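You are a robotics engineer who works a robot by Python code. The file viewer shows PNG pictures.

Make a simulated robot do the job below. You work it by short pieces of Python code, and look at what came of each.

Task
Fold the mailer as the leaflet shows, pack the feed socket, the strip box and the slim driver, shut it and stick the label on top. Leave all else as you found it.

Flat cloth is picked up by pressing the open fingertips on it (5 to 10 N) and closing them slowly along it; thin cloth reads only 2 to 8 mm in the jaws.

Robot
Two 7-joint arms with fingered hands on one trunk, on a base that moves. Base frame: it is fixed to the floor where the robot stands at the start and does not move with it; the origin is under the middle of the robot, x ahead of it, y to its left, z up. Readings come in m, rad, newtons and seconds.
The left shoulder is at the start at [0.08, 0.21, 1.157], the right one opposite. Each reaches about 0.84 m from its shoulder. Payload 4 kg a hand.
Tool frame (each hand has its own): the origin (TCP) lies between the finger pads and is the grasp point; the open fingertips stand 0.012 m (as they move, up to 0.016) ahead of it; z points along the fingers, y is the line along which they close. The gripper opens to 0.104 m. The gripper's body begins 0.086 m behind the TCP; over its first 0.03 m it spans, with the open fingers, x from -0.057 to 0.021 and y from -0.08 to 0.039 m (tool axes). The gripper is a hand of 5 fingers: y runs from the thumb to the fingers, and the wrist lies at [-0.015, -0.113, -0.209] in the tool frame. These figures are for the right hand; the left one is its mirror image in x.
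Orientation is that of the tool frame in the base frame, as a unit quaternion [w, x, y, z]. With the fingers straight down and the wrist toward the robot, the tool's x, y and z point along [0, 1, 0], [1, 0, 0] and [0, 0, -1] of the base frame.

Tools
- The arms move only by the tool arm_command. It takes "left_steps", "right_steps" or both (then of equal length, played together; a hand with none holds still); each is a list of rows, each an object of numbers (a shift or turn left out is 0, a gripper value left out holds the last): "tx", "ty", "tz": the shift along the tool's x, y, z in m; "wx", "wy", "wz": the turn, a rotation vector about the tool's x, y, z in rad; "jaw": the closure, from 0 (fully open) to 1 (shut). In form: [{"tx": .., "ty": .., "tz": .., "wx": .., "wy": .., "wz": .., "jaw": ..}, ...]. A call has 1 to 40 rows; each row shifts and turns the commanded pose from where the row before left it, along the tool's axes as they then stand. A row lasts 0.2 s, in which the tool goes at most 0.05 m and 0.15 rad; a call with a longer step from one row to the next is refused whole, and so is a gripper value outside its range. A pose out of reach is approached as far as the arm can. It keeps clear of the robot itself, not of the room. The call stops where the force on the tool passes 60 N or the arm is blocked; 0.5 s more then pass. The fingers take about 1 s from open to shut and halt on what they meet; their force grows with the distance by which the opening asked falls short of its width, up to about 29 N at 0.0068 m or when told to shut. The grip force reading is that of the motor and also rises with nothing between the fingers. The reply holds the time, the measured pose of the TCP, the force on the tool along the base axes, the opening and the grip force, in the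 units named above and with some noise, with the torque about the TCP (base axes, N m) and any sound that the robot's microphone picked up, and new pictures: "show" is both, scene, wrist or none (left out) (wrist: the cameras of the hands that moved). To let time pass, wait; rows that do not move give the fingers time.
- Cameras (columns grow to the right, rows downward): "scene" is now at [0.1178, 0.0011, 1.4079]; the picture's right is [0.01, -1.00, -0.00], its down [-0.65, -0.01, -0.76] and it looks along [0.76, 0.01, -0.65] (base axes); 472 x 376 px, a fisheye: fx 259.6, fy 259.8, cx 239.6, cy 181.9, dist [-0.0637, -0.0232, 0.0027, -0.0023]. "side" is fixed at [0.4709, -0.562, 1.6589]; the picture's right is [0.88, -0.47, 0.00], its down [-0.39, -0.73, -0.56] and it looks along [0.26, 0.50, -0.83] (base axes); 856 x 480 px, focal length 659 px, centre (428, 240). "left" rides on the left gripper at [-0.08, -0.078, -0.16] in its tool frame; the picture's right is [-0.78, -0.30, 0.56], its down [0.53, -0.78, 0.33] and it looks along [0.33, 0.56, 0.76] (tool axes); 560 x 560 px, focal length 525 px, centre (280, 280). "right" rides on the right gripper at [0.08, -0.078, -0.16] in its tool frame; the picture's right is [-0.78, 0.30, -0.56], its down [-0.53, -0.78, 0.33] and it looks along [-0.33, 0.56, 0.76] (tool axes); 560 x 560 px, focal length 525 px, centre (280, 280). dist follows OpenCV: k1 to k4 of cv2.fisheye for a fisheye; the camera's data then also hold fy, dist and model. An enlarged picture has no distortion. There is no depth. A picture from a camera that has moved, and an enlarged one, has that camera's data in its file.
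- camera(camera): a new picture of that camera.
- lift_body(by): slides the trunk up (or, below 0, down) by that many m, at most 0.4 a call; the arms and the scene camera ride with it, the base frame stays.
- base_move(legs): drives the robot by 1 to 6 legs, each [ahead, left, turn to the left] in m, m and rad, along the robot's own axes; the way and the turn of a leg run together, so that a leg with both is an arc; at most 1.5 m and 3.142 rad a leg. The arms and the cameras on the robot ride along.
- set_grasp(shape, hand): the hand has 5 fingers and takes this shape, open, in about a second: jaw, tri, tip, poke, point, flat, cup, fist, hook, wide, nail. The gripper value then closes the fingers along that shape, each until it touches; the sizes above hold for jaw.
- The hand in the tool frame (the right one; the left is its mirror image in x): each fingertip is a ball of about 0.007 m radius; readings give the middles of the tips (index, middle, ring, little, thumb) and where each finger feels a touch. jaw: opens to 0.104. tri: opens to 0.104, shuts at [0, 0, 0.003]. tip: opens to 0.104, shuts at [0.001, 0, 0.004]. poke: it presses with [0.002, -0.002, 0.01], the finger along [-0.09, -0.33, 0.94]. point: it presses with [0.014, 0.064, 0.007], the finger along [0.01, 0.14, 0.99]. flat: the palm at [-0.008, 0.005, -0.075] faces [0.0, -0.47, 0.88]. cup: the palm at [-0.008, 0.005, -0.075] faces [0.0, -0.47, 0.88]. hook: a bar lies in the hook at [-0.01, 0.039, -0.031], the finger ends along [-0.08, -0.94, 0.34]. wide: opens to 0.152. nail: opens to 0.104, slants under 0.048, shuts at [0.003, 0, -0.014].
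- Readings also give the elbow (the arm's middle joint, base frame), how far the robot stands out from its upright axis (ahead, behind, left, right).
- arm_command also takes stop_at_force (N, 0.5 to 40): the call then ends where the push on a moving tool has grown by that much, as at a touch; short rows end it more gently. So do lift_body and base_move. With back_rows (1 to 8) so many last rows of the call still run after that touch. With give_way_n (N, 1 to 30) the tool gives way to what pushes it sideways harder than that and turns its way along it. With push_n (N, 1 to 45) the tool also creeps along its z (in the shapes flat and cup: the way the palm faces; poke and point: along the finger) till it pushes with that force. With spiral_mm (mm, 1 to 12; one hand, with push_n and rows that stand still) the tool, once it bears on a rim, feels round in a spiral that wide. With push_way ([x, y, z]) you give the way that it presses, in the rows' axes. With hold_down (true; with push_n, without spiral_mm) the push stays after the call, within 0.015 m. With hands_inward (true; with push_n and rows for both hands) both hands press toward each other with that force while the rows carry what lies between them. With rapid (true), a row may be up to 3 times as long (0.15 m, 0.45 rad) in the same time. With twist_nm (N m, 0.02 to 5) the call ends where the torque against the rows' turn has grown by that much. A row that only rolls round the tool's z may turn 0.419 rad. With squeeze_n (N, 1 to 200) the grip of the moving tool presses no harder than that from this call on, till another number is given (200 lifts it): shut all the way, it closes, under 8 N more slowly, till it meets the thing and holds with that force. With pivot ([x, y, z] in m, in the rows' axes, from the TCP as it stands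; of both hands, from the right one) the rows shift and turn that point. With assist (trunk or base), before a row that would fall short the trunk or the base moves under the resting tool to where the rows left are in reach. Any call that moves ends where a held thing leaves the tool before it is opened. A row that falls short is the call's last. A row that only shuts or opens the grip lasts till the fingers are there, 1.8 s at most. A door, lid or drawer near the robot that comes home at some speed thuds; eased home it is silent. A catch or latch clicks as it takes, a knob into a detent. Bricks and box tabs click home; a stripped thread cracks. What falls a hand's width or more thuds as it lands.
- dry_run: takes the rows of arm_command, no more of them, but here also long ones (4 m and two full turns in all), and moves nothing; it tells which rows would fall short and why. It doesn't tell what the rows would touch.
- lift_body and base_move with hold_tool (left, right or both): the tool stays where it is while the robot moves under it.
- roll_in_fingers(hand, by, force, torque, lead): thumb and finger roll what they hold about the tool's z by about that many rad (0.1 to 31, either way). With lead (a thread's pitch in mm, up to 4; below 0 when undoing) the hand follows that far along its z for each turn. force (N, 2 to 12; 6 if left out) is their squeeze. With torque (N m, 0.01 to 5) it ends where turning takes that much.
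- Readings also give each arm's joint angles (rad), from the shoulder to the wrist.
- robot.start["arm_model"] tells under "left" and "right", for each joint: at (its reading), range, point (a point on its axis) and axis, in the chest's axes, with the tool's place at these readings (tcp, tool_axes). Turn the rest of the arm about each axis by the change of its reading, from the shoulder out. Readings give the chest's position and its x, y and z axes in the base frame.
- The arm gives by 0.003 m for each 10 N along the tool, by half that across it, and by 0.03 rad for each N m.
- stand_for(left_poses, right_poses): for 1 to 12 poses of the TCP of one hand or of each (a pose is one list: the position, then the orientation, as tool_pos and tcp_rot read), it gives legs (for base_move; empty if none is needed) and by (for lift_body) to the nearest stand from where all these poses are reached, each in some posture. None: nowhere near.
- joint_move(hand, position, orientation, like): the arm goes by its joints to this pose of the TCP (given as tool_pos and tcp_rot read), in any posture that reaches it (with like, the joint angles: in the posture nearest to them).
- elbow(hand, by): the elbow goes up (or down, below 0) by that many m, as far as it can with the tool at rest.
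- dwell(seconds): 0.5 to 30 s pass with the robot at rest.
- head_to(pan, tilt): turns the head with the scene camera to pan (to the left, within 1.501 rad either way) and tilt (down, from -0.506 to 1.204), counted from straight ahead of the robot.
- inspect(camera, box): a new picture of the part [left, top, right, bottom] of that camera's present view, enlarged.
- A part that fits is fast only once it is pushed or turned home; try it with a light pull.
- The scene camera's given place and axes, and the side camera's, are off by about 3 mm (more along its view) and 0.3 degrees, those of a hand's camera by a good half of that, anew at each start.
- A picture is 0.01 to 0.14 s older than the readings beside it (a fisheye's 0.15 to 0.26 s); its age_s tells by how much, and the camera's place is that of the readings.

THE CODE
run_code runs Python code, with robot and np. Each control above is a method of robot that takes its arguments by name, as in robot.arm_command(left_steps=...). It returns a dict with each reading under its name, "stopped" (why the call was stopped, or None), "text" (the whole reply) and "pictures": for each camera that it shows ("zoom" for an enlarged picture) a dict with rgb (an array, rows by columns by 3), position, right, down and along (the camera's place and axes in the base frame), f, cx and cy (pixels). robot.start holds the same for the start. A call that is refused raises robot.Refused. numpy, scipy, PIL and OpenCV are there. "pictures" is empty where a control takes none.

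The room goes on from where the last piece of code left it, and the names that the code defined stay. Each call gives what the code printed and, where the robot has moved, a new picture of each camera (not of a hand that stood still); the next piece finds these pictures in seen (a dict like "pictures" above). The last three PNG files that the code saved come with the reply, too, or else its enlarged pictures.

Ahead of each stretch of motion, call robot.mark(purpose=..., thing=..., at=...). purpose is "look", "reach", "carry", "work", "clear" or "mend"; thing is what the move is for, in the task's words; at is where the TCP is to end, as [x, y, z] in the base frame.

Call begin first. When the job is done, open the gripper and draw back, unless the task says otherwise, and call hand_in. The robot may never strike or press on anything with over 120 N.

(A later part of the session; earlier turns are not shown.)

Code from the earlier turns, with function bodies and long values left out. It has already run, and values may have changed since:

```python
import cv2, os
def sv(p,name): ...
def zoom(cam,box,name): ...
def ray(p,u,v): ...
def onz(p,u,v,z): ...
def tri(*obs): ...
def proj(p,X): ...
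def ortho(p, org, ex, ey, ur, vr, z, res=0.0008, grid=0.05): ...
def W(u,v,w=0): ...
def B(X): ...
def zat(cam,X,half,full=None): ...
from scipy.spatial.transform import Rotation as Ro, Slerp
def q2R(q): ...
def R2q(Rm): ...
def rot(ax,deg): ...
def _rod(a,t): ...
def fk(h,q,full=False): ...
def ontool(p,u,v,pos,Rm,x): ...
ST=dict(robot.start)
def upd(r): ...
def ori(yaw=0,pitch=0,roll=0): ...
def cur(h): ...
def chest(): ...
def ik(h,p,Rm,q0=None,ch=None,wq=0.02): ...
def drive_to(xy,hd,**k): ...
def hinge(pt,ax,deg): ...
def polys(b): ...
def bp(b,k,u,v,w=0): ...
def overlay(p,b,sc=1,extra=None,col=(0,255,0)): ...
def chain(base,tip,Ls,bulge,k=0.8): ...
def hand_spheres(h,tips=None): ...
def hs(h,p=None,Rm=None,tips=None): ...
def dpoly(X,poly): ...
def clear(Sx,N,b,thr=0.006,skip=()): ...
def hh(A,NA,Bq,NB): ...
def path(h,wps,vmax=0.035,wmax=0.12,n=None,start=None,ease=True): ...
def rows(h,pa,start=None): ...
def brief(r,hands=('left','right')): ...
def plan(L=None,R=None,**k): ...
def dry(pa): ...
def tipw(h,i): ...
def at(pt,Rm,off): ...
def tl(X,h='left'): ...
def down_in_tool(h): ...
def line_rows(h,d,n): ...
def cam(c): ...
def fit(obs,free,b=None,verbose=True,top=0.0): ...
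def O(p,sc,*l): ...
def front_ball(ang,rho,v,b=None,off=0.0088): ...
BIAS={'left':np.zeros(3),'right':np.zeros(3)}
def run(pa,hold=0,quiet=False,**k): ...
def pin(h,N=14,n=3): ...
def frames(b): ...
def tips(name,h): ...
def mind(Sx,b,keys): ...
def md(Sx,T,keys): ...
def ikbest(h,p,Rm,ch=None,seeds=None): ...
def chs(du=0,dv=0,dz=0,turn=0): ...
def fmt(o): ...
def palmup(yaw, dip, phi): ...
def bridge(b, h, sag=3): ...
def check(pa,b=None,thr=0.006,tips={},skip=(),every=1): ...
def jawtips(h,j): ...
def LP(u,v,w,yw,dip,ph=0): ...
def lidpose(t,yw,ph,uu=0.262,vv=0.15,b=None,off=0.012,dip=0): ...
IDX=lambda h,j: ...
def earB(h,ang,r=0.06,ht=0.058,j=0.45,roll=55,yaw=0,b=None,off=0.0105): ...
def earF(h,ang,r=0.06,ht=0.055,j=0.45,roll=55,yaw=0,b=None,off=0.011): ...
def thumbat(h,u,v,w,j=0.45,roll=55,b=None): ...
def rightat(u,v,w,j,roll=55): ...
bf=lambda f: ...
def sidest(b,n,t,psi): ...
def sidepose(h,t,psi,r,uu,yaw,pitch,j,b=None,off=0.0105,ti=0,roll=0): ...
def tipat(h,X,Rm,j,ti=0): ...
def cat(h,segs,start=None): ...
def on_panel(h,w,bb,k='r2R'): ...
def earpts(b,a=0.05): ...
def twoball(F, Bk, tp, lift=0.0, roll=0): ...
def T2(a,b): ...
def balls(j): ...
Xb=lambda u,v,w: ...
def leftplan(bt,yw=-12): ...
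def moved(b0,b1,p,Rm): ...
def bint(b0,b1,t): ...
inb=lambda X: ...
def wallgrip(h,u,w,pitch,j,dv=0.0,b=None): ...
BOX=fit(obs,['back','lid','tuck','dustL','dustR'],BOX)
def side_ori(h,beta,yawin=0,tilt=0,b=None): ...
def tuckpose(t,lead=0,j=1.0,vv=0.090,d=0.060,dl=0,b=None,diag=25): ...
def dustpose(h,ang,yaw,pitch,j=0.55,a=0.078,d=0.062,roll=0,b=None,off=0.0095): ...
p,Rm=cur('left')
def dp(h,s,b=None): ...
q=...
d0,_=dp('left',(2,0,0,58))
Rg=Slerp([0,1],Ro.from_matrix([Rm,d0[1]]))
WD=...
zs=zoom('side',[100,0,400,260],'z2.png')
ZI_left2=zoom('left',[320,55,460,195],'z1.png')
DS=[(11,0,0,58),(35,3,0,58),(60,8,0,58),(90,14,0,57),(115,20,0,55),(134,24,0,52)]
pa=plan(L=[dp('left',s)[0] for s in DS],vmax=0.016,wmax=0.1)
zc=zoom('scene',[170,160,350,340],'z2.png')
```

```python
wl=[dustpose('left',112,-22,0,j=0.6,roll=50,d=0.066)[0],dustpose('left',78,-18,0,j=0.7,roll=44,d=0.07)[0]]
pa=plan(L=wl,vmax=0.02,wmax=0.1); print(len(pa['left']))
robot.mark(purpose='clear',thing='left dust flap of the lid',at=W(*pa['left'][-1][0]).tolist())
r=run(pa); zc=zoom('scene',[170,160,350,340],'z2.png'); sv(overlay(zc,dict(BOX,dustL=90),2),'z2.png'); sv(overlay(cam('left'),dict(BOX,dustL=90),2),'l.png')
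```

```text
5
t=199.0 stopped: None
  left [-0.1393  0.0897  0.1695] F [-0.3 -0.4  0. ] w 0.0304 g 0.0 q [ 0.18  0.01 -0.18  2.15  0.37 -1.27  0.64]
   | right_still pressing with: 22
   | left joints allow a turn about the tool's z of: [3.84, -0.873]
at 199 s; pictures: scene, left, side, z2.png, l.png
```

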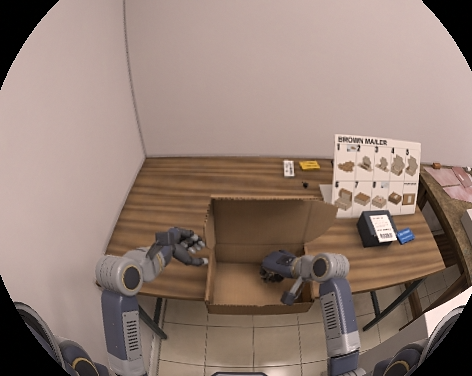

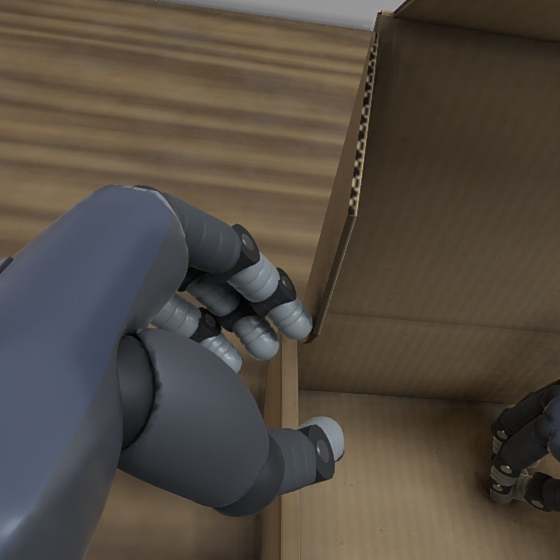

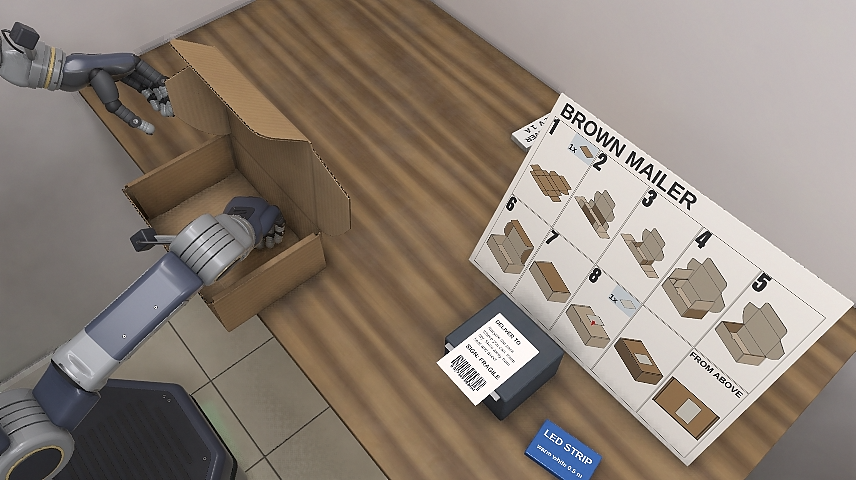

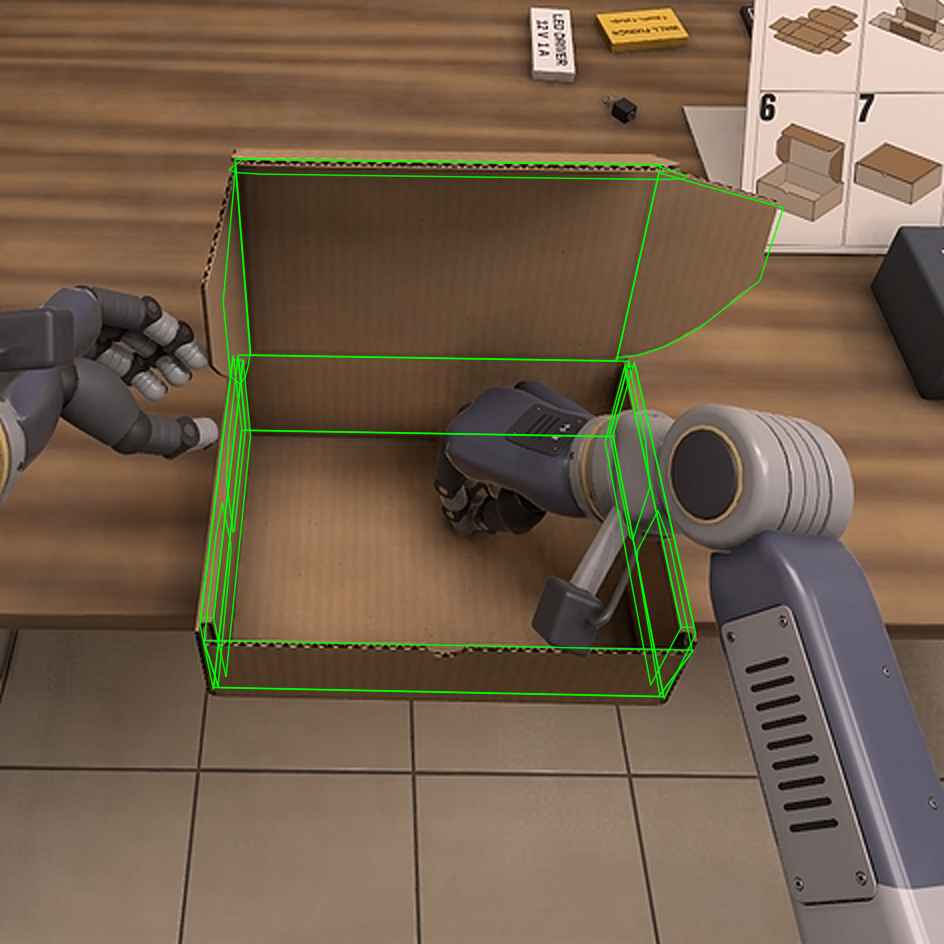

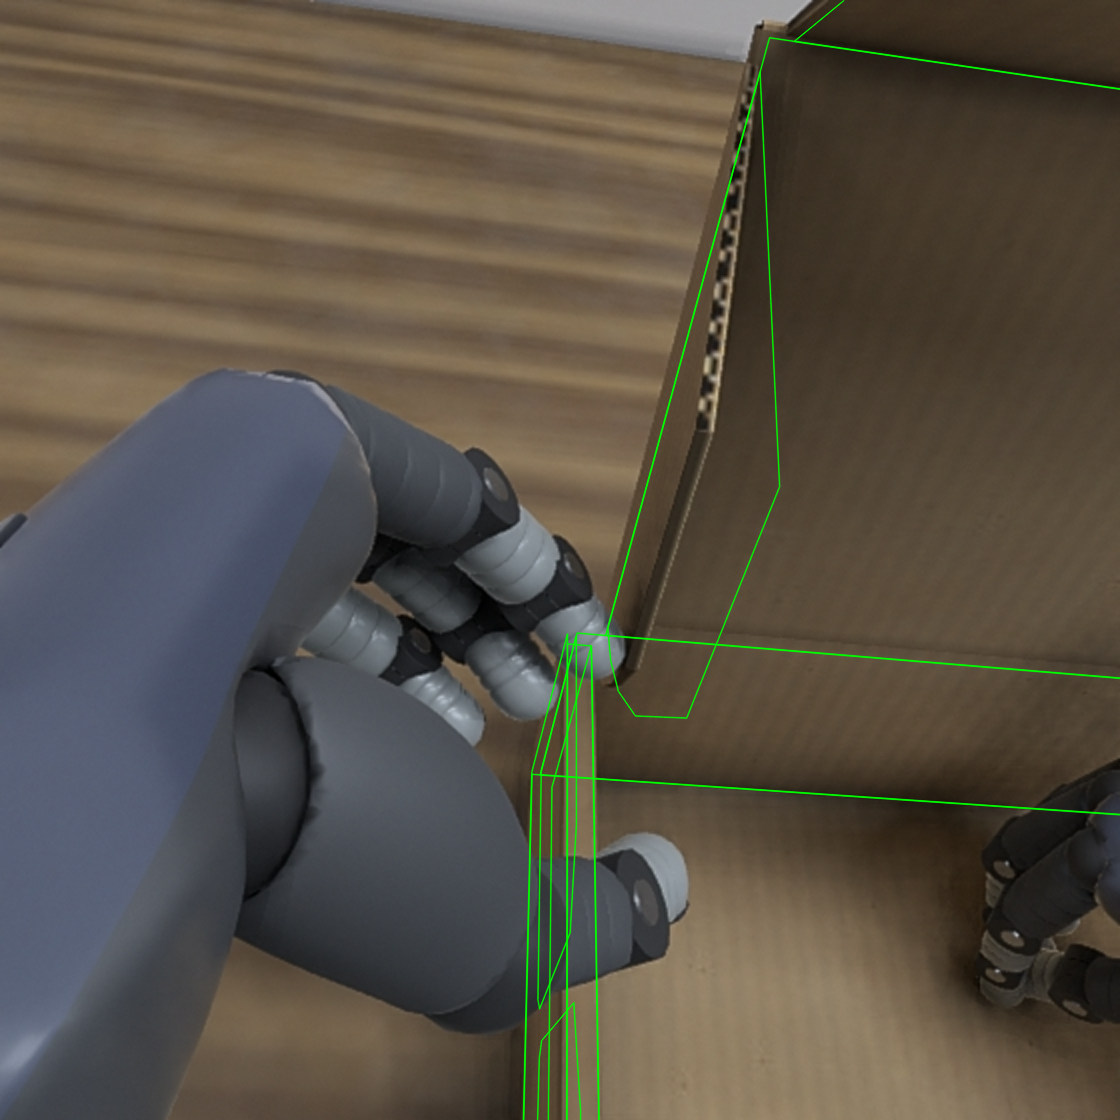

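```python
pl=cam('left')
obs=O(pl,2,(706,430,'dustL',(0.309,0.2015)),(632,668,'dustL',(0.248,0.2015)),(752,66,'dustL',(0.337,0.1235)))+O(zc,2,(205,283,'dustL',(0.309,0.2015)),(777,203,'dustR',(0.309,-0.2015)))
b_=fit(obs,['lid','dustL'],dict(BOX,dustL=80)); BOX['lid']=b_['lid']
wl=[dustpose('left',a,-yw,0,j=0.6,roll=ro,d=d)[0] for a,yw,ro,d in [(105,22,46,0.066),(130,28,48,0.063),(151,34,48,0.062)]]
w,b2_=dustpose('left',151,-34,0,j=0.6,roll=48,d=0.062); Sx,N=hs('left',w[0],w[1],jawtips('left',0.6)); print(clear(Sx,N,b2_,0.008),hh(Sx,N,*hs('right')))
pa=plan(L=wl,vmax=0.02,wmax=0.1); dry(pa)
robot.mark(purpose='work',thing='left dust flap of the lid',at=W(*w[0]).tolist())
r=run(pa); PK=cam('left')
wl=[dustpose('left',118,-28,0,j=0.7,roll=44,d=0.066)[0],dustpose('left',82,-24,0,j=0.8,roll=38,d=0.072)[0]]
pa=plan(L=wl,vmax=0.02,wmax=0.1)
robot.mark(purpose='clear',thing='left dust flap of the lid',at=W(*pa['left'][-1][0]).tolist())
r=run(pa); sv(overlay(PK,b2_,1.5),'z1.png'); pl=cam('left'); sv(overlay(pl,dict(BOX,dustL=90),2),'l.png')
```

```text
{'lid': -6.109, 'dustL': 81.9251} res mm [ 0.2 -1.2  0.   2.3  0.3 -2.2 -0.6  1.   1.5 -1.8]
['dustL/idx3:3'] th3-palm:70
dry: every row is in reach
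left fingertips at the last pose, as now bent (base frame): [[0.51, 0.187, 0.953], [0.503, 0.196, 0.94], [0.493, 0.205, 0.93], [0.48, 0.22, 0.927], [0.475, 0.157, 0.949]]
t=200.8 stopped: None
  left [-0.1119  0.0162  0.1707] F [-1.7  4.5  0.8] w 0.0422 g 0.0 q [-0.09  0.09 -0.44  2.04 -0.3  -1.16  1.41]
   | left_touch: [[-0.0094, 0.0303, 0.0125], -, -, -, -]
   | right_still pressing with: 22
   | left joints allow a turn about the tool's z of: [6.283, -1.047]
t=202.4 stopped: None
  left [-0.1339  0.087   0.1732] F [-1.3 -0.2 -0.5] w 0.02 g 0.0 q [ 0.1   0.09 -0.27  2.17  0.11 -1.37  0.84]
   | left_touch: [[-0.0103, 0.0232, 0.0067], -, -, -, -]
   | right_still pressing with: 22
   | left joints allow a turn about the tool's z of: [4.189, -0.698]
at 202 s; pictures: scene, left, side, z1.png, l.png
```

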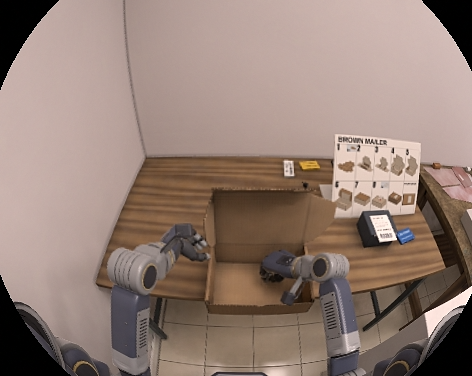

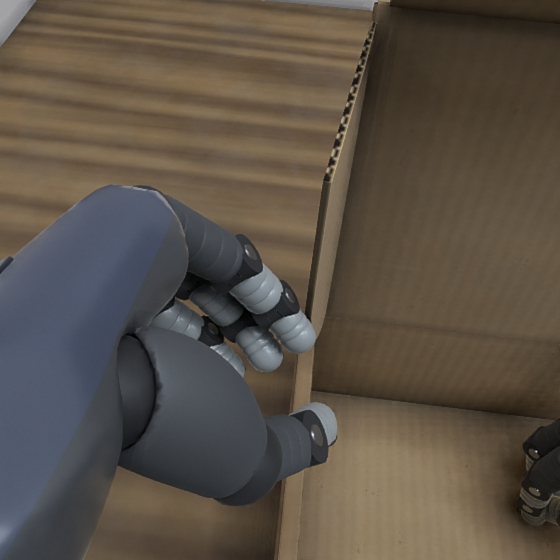

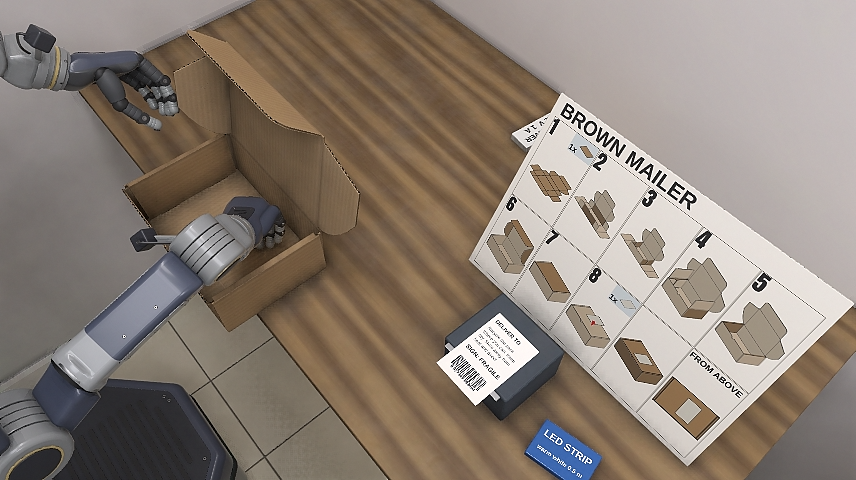

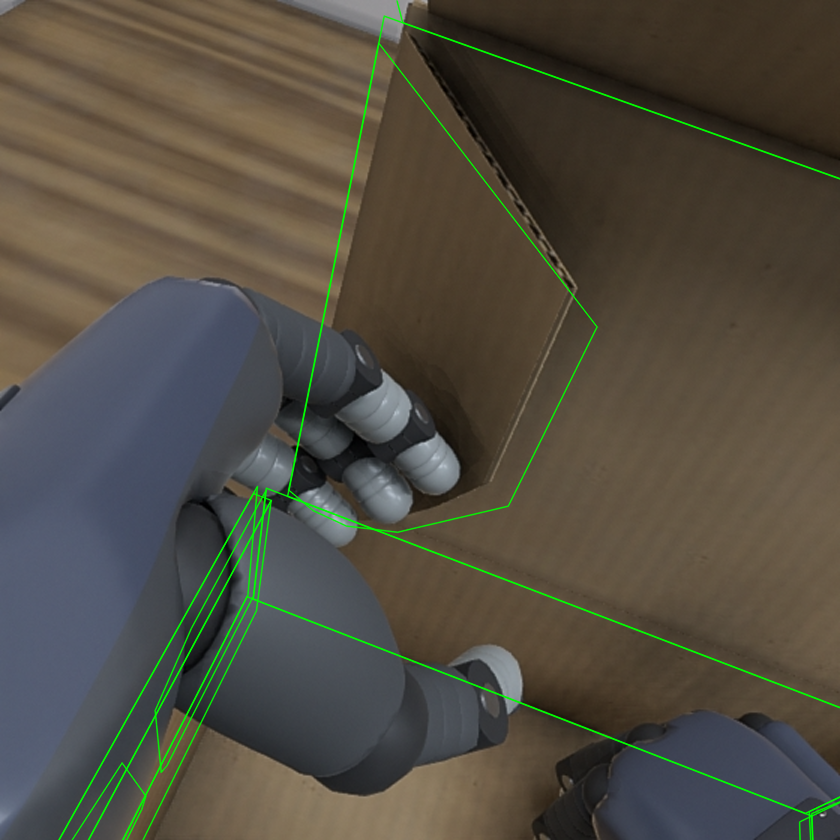

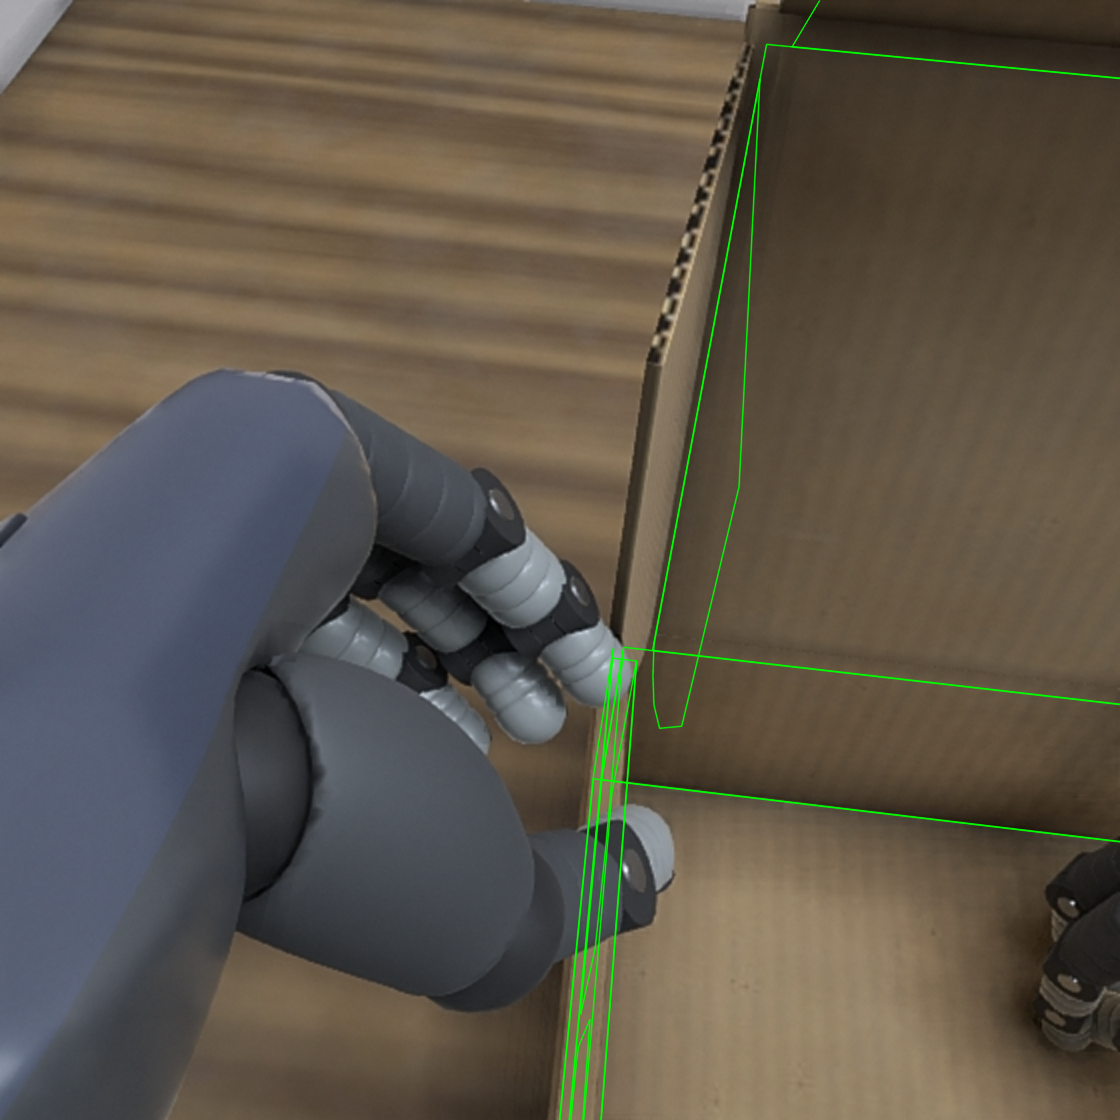

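```python
BOX.update(dustL=83,lid=-6)
pL,RLm=cur('left'); pR,RRm=cur('right'); BIAS['right']=np.array([0,0,-0.009])
Rp=ori(BOX['yaw']-36,6); pp=bp(BOX,'base',0.02,-0.012,0.016)
Rg=Slerp([0,1],Ro.from_matrix([RLm,Rp]))
wl=[(pL+[-0.03,0.004,0.0],Rg(0.12).as_matrix(),0.85),(pL+[-0.045,-0.04,-0.012],Rg(0.5).as_matrix(),1.0),(bp(BOX,'base',-0.012,0.03,0.125),Rg(0.85).as_matrix(),1.0),(pp+[-0.006,0.004,0.055],Rp,1.0),(pp,Rp,1.0)]
d0,_=dp('right',(-9,0,0,58)); Rg2=Slerp([0,1],Ro.from_matrix([RRm,d0[1]]))
wr=[(pR+[-0.004,-0.006,0.06],Rg2(0.03).as_matrix(),1.0),(np.array([-0.145,-0.135,0.125]),Rg2(0.25).as_matrix(),0.9),(np.array([-0.135,-0.235,0.15]),Rg2(0.65).as_matrix(),0.6),(d0[0]+[-0.012,-0.04,0.004],Rg2(0.96).as_matrix(),0.5),d0]
pa=plan(L=wl,R=wr,vmax=0.033,wmax=0.12); print(len(pa['left'])); check(pa,thr=0.008); dry(pa)
HL=hs('left',pp,Rp,jawtips('left',1.0))
for s in [(0,0,0,58),(35,3,0,58),(60,8,0,58),(90,14,0,57),(115,20,0,55),(138,26,0,52)]:
    w,b_=dp('right',s); Sx,N=hs('right',w[0],w[1],jawtips('right',w[2])); print(s,w[0].round(3),clear(Sx,N,b_,0.008),clear(*HL,b_,0.008),hh(Sx,N,*HL))
```

```text
14
0 ('l', [-0.149, 0.09, 0.173], ['dustL/idx3:3']) ('r', [-0.127, -0.082, 0.029], []) th3-palm:140 
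1 ('l', [-0.166, 0.091, 0.173], []) ('r', [-0.129, -0.086, 0.061], []) idx3-palm:139 
2 ('l', [-0.172, 0.085, 0.172], []) ('r', [-0.134, -0.095, 0.089], []) idx3-palm:145 
3 ('l', [-0.176, 0.073, 0.169], []) ('r', [-0.142, -0.118, 0.114], []) idx3-idx1:155 
4 ('l', [-0.178, 0.058, 0.165], []) ('r', [-0.145, -0.142, 0.128], []) idx2-idx1:166 
5 ('l', [-0.179, 0.043, 0.16], []) ('r', [-0.144, -0.166, 0.135], []) idx2-idx2:176 
6 ('l', [-0.176, 0.026, 0.154], []) ('r', [-0.142, -0.192, 0.141], []) idx2-idx2:183 
7 ('l', [-0.169, 0.007, 0.144], []) ('r', [-0.139, -0.216, 0.146], []) idx2-idx3:186 
8 ('l', [-0.162, -0.013, 0.133], []) ('r', [-0.135, -0.236, 0.15], []) idx1-idx3:181 
9 ('l', [-0.152, -0.032, 0.117], []) ('r', [-0.12, -0.255, 0.156], []) idx1-idx3:180 
10 ('l', [-0.139, -0.052, 0.093], []) ('r', [-0.098, -0.271, 0.162], []) idx1-idx3:181 
11 ('l', [-0.131, -0.06, 0.065], []) ('r', [-0.078, -0.28, 0.164], []) palm-th3:178 
12 ('l', [-0.127, -0.063, 0.035], []) ('r', [-0.067, -0.262, 0.163], ['dustR/idx3:6']) palm-th3:162 
13 ('l', [-0.126, -0.063, 0.018], ['base/th3:5', 'table/th3:8']) ('r', [-0.063, -0.24, 0.161], []) palm-th3:145 
dry: every row is in reach
left fingertips at the last pose, as now bent (base frame): [[0.506, 0.087, 0.797], [0.513, 0.102, 0.797], [0.52, 0.117, 0.8], [0.527, 0.13, 0.814], [0.477, 0.106, 0.795]]
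right fingertips at the last pose, as now bent (base frame): [[0.597, -0.052, 0.935], [0.596, -0.062, 0.921], [0.599, -0.073, 0.908], [0.606, -0.09, 0.902], [0.596, -0.059, 0.93]]
(0, 0, 0, 58) [-0.073 -0.242  0.162] ['dustR/idx3:3'] ['base/th3:5', 'table/th3:8'] th3-palm:147
(35, 3, 0, 58) [-0.11  -0.235  0.167] ['dustR/idx3:2'] ['base/th3:5', 'table/th3:8'] th3-palm:140
(60, 8, 0, 58) [-0.131 -0.215  0.169] ['dustR/idx3:3'] ['base/th3:5', 'table/th3:8'] th3-palm:126
(90, 14, 0, 57) [-0.143 -0.181  0.171] ['dustR/idx3:3'] ['base/th3:5', 'table/th3:8'] th2-cam:98
(115, 20, 0, 55) [-0.141 -0.151  0.171] ['dustR/idx3:2'] ['base/th3:5', 'table/th3:8'] th2-cam:72
(138, 26, 0, 52) [-0.129 -0.125  0.17 ] ['dustR/idx3:2'] ['base/th3:5', 'table/th3:8'] th3-palm:49
at 202 s; pictures: scene, side
```

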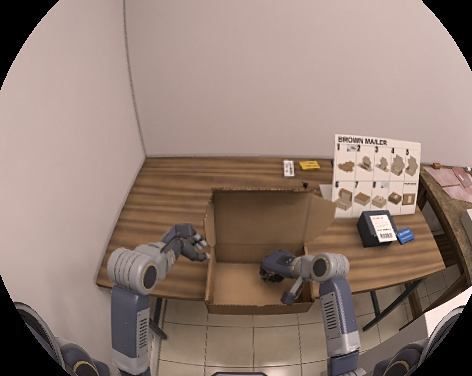

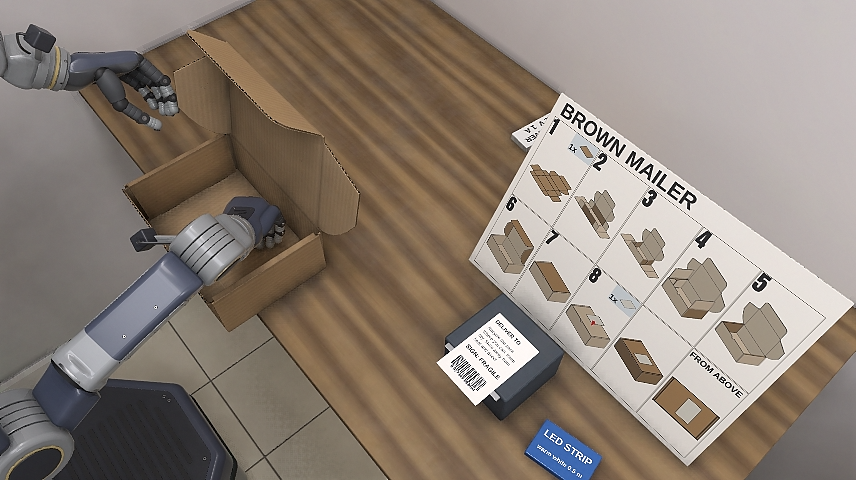

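```python
d0,_=dp('right',(-14,0,0,58))
wr[-2]=(d0[0]+[-0.012,-0.04,0.004],wr[-2][1],0.5); wr[-1]=d0
pa=plan(L=wl,R=wr,vmax=0.03,wmax=0.12)
robot.mark(purpose='reach',thing='right dust flap of the lid',at=W(*d0[0]).tolist())
r=run(pa); r=pin('left',26)
zs=zoom('side',[100,20,420,340],'z2.png'); sv(overlay(zs,BOX,2),'z2.png'); sv(overlay(cam('right'),BOX,2),'r.png')
```

```text
t=206.5 stopped: None
  left [-0.1258 -0.0618  0.0179] F [ 0.2  0.6 -0.1] w 0.0 g 29.0 q [-0.08  0.27 -0.57  1.56  0.12 -1.04  0.04]
  right [-0.0584 -0.236   0.1579] F [ 0.9 -0.5 -0.5] w 0.0507 g 0.1 q [ 0.41  0.49  0.19  1.4   1.   -1.6  -0.04]
   | left joints allow a turn about the tool's z of: [2.967, -2.967]
   | right joints allow a turn about the tool's z of: [2.443, -1.396]
t=207.4 stopped: None
  left [-0.1248 -0.063   0.0122] F [-2.3  2.2 19.5] w 0.0 g 29.3 q [-0.08  0.26 -0.57  1.53  0.12 -0.99  0.03]
   | left_mean force: [-0.51, 0.6, 7.62]
   | left_still pressing with: 26
   | left_touch: [-, [0.008, 0.0038, 0.0037], -, -, -]
   | right_mean force: [-0.04, -0.06, 0.05]
   | left joints allow a turn about the tool's z of: [2.793, -2.967]
at 207 s; pictures: scene, right, left, side, z2.png, r.png
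```

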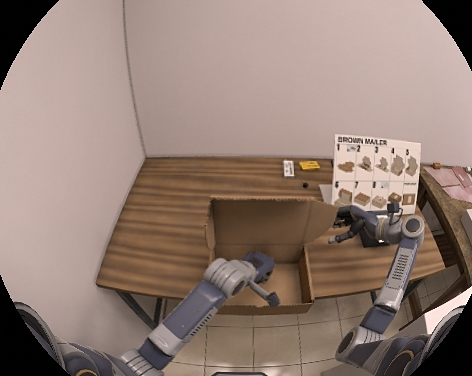

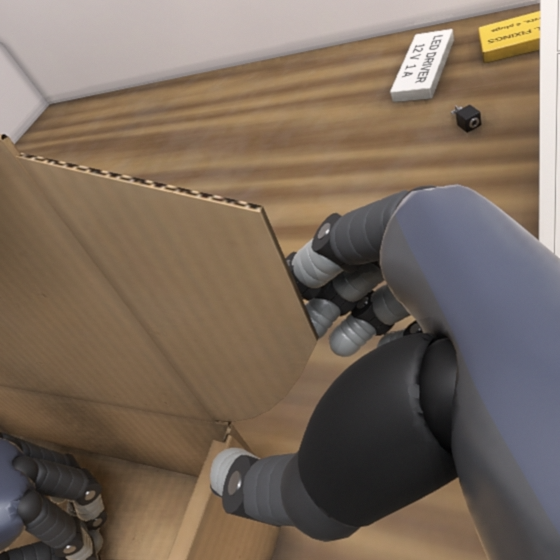

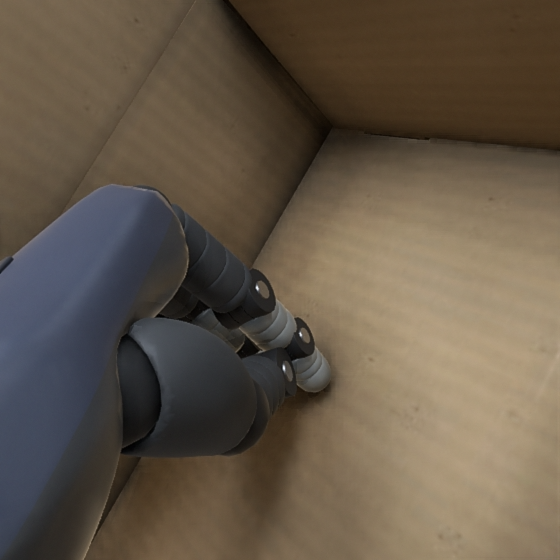

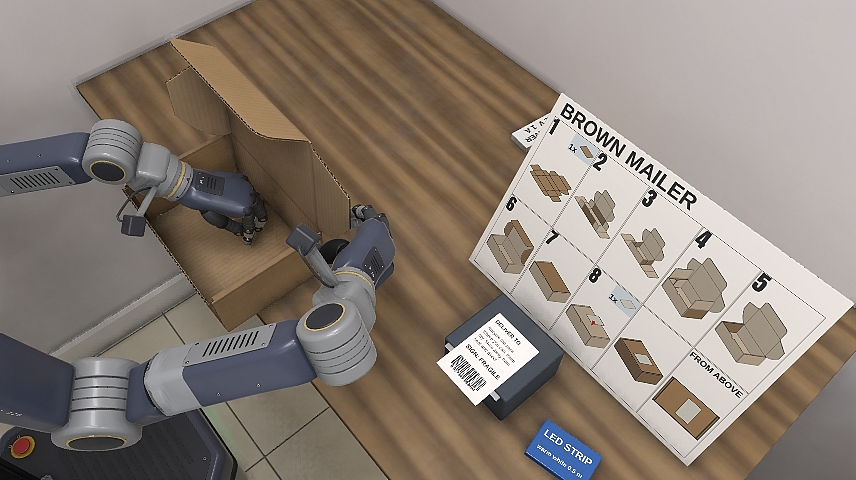

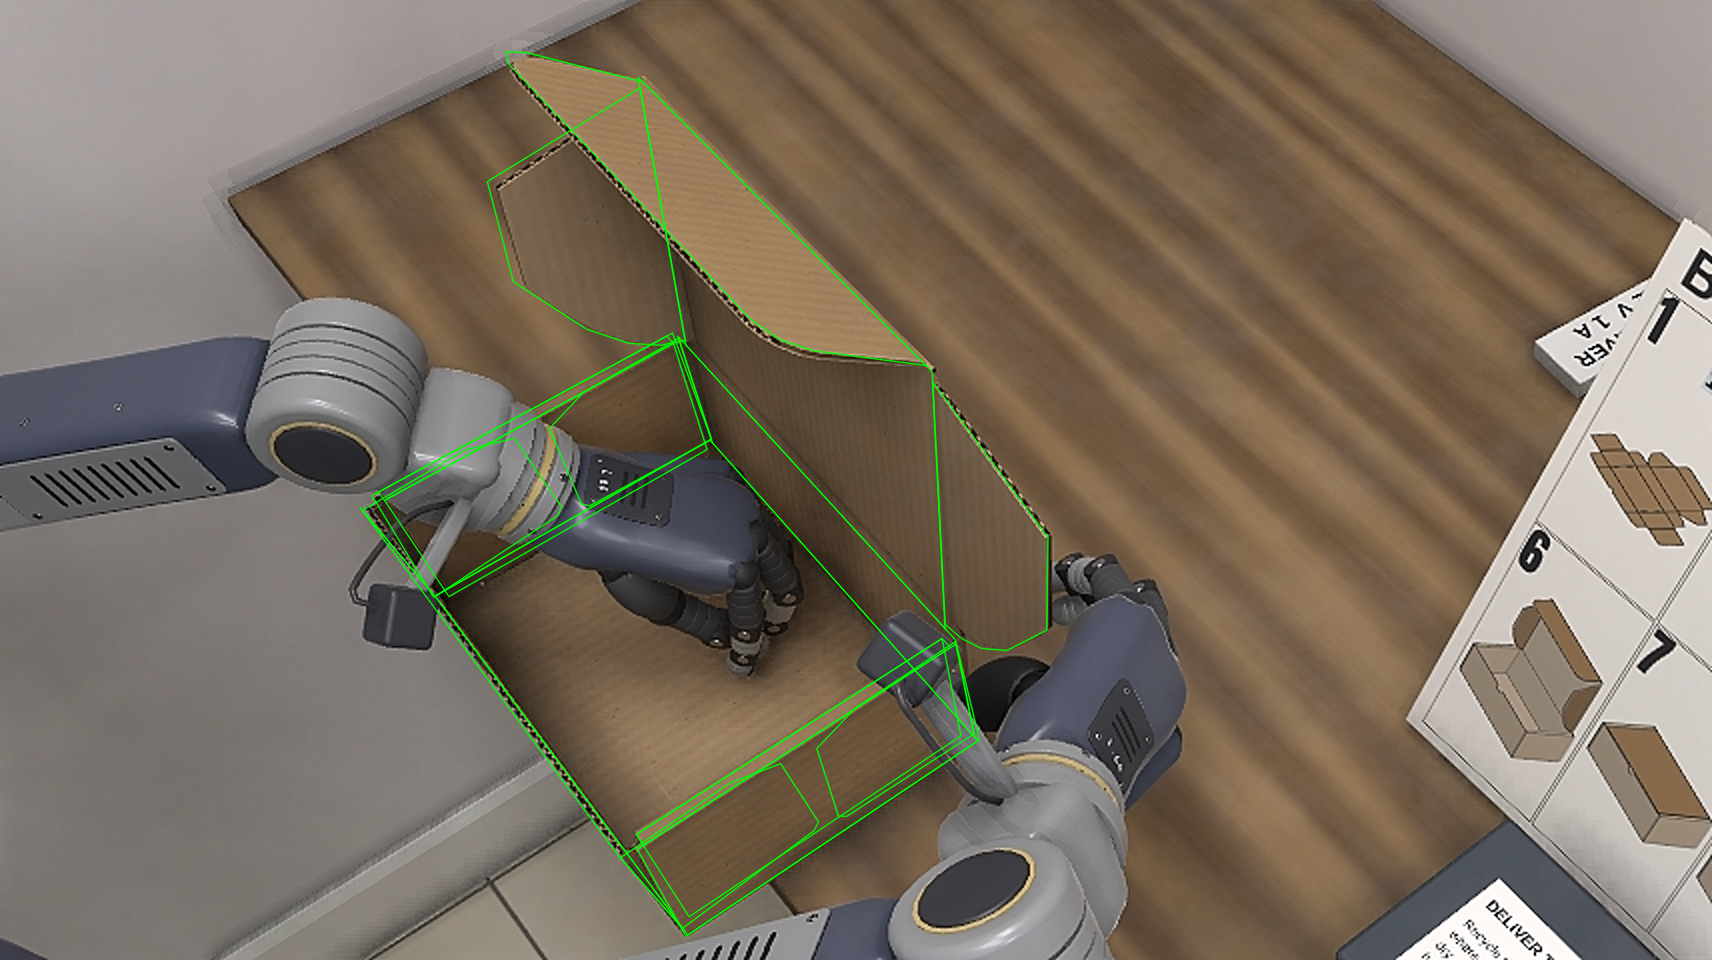

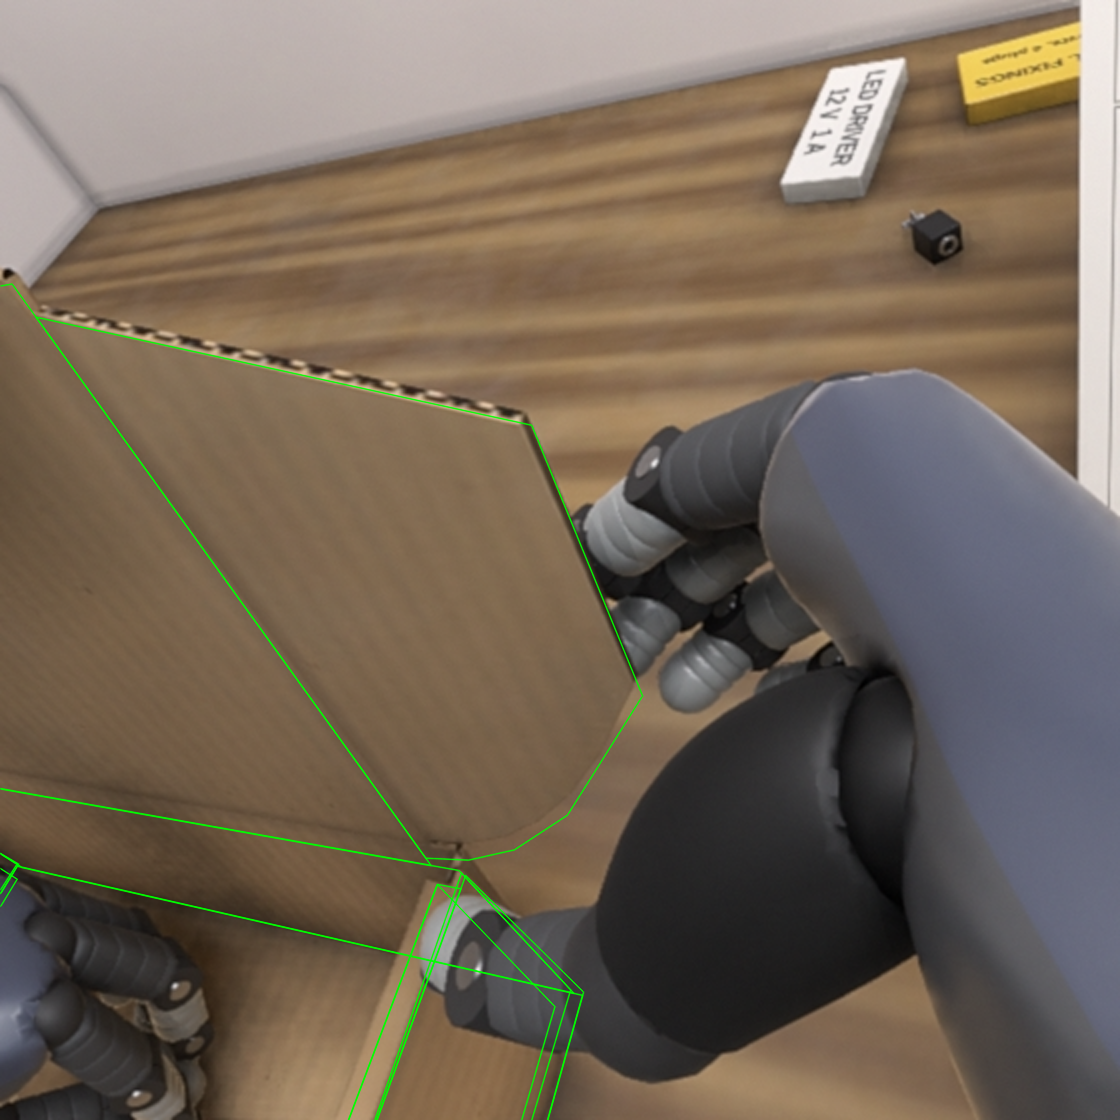

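```python
ZI_right=zoom('right',[380,10,520,150],'z1.png')
BOX.update(back=85.5,lid=-3,dustL=86)
DR=[(0,0,58,0.062),(35,3,58,0.062),(60,8,58,0.062),(90,14,56,0.062),(115,21,53,0.062),(135,28,50,0.062),(151,33,48,0.062)]
wl=[dustpose('right',a,-yw,0,j=0.5 if a<100 else 0.6,roll=ro,d=d)[0] for a,yw,ro,d in DR]
pa=plan(R=wl,vmax=0.017,wmax=0.1); print(len(pa['right'])); Sx,N=hs('right',wl[-1][0],wl[-1][1],jawtips('right',0.6)); print(hh(Sx,N,*hs('left')))
robot.mark(purpose='work',thing='right dust flap of the lid',at=W(*wl[-1][0]).tolist())
r=run(pa); PK=cam('right')
wl=[dustpose('right',118,-26,0,j=0.6,roll=48,d=0.060)[0],dustpose('right',76,-18,0,j=0.6,roll=48,d=0.064)[0]]
pa=plan(R=wl,vmax=0.02,wmax=0.1)
robot.mark(purpose='clear',thing='right dust flap of the lid',at=W(*pa['right'][-1][0]).tolist())
r=run(pa); sv(overlay(PK,dict(BOX,dustR=140),1.5),'z2.png'); pr=cam('right'); sv(overlay(pr,dict(BOX,dustR=86),2),'r.png')
```

```text
13
th3-palm:45
t=210.5 stopped: None
  right [-0.1097 -0.1166  0.1738] F [-1.9 -5.1  2.3] w 0.0416 g 0.1 q [ 0.02 -0.   -0.11  2.13  0.1  -1.12  0.98]
   | left_still pressing with: 26
   | left_touch: [-, [0.0076, 0.0028, 0.0037], -, -, -]
   | right_touch: [[0.0094, 0.0297, 0.0115], -, -, -, -]
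   | right joints allow a turn about the tool's z of: [1.047, -4.189]
t=212.7 stopped: None
  right [-0.1284 -0.1958  0.1684] F [ 0.3 -0.9 -0.4] w 0.0416 g 0.0 q [ 0.28  0.09  0.15  2.02  0.72 -1.4   0.32]
   | left_still pressing with: 26
   | left_touch: [-, [0.0076, 0.0028, 0.0042], -, -, -]
   | right joints allow a turn about the tool's z of: [1.047, -3.491]
at 213 s; pictures: scene, right, side, z1.png, z2.png, r.png
```

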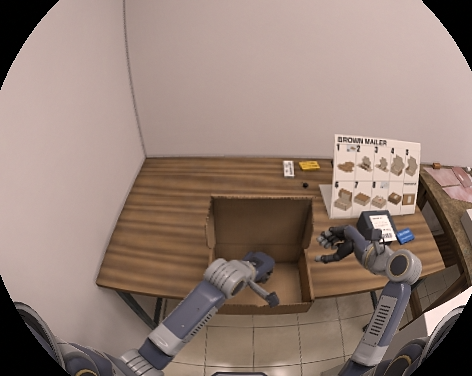

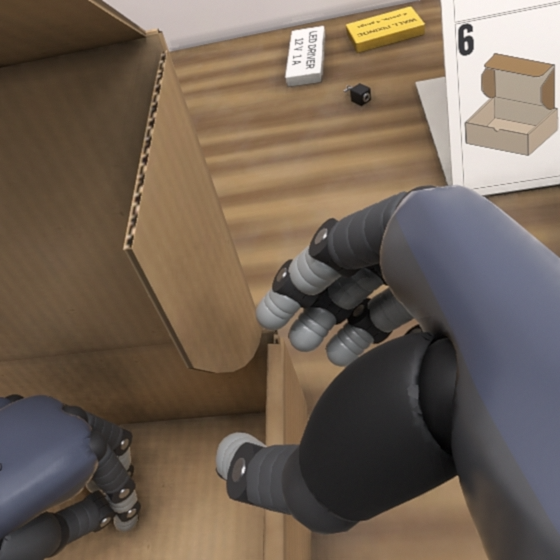

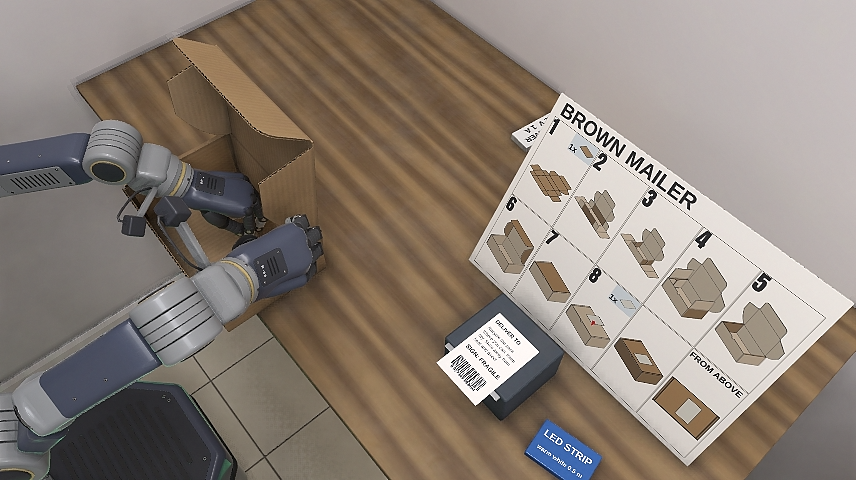

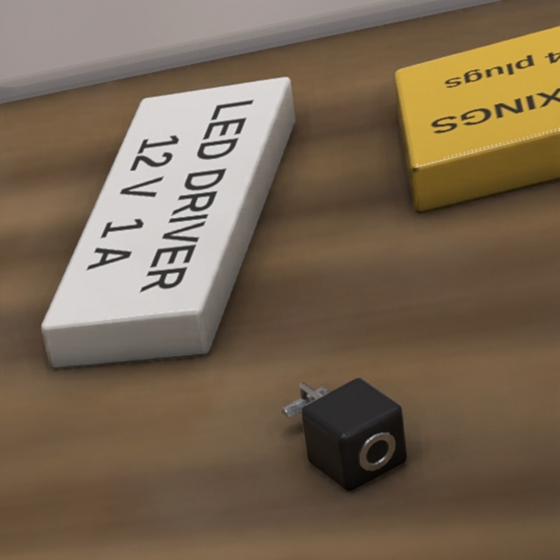

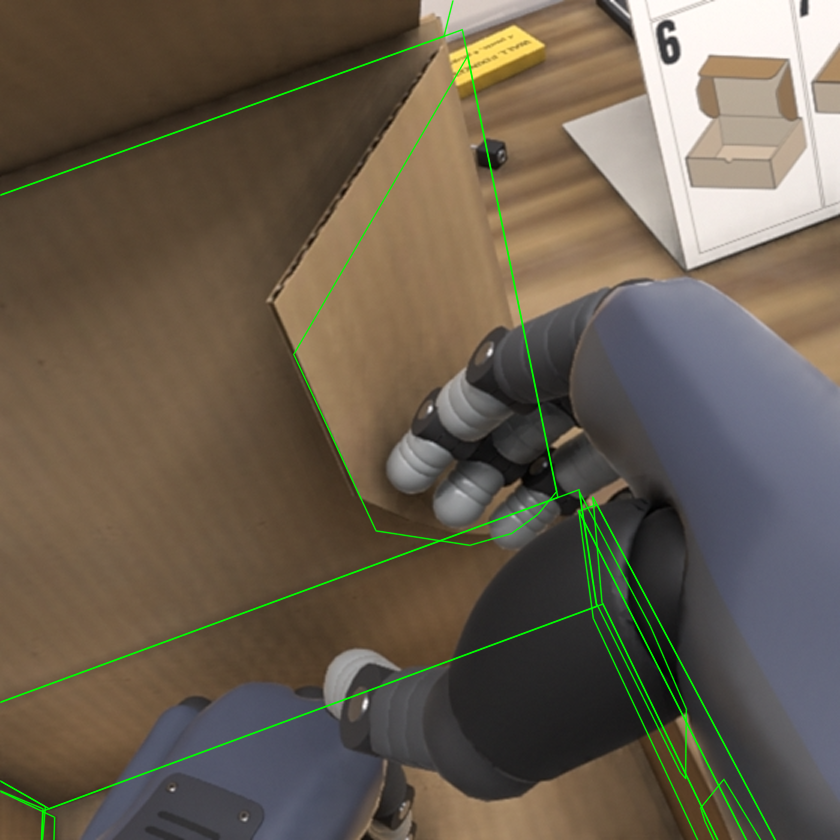

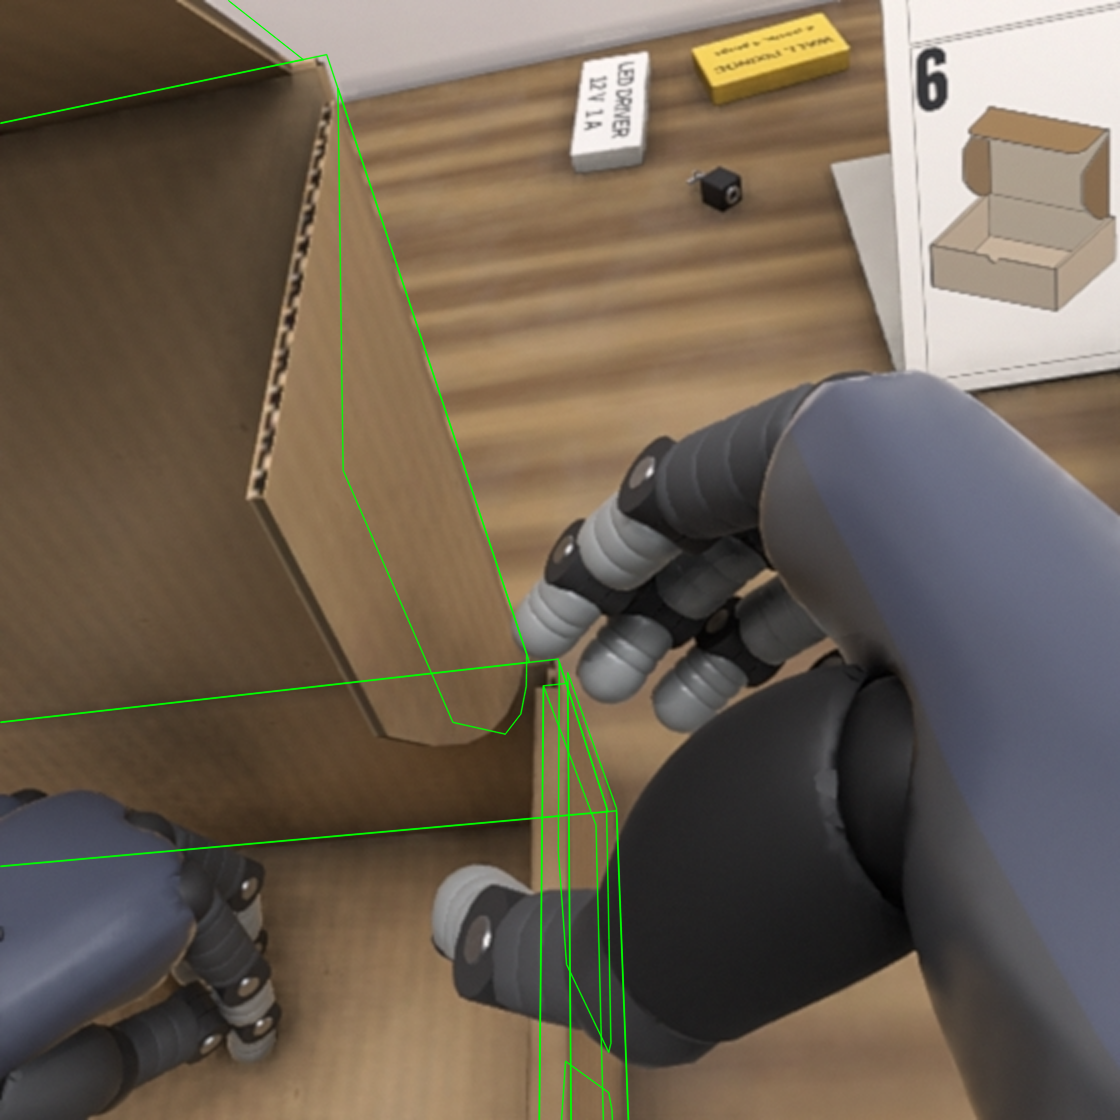

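```python
def crop(p,box,sc): return cv2.resize(p['rgb'][box[1]:box[3],box[0]:box[2]],None,fx=sc,fy=sc,interpolation=cv2.INTER_CUBIC)
ZI_right2=zoom('right',[270,0,440,170],'z1.png')
a=crop(ZI_right,(260,350,420,510),4); b_=crop(ZI_left2,(320,310,480,470),4); 
g=lambda x:np.clip(255*(x/255.)**0.6,0,255).astype(np.uint8)
sv(np.hstack([g(a),g(b_)]),'z2.png')
for n,a,b_ in [('fl',(141,99),(60,53)),('fr',(290,77),(157,79)),('nr',(204,311),(256,259)),('nl',(42,326),(152,235)),('bnl',(50,367),(135,268)),('bnr',(209,352),(238,290)),('yel_nl',(414,168),(303,191)),('yel_fl',(396,71),(229,104)),('yel_bnl',(417,211),(286,219))]:
    X,e=tri((ZI_right,*a),(ZI_left2,*b_)); print(n,B(X).round(4),np.round(e,4))
```

```text
fl [ 0.456  -0.1891  0.015 ] [0.0005 0.0005]
fr [ 0.4529 -0.2302  0.0144] [0.0004 0.0004]
nr [ 0.3467 -0.2203  0.0137] [0. 0.]
nl [ 0.3498 -0.1789  0.0145] [0.0002 0.0002]
bnl [ 0.3491 -0.1787  0.0025] [0.0004 0.0004]
bnr [ 0.3462 -0.2199  0.0019] [0.0003 0.0003]
yel_nl [ 0.3947 -0.2662  0.0142] [0.0004 0.0004]
yel_fl [ 0.4445 -0.2583  0.0147] [0.0003 0.0003]
yel_bnl [ 0.3946 -0.2661  0.0025] [0.0004 0.0004]
at 213 s; pictures: z1.png, z2.png
```

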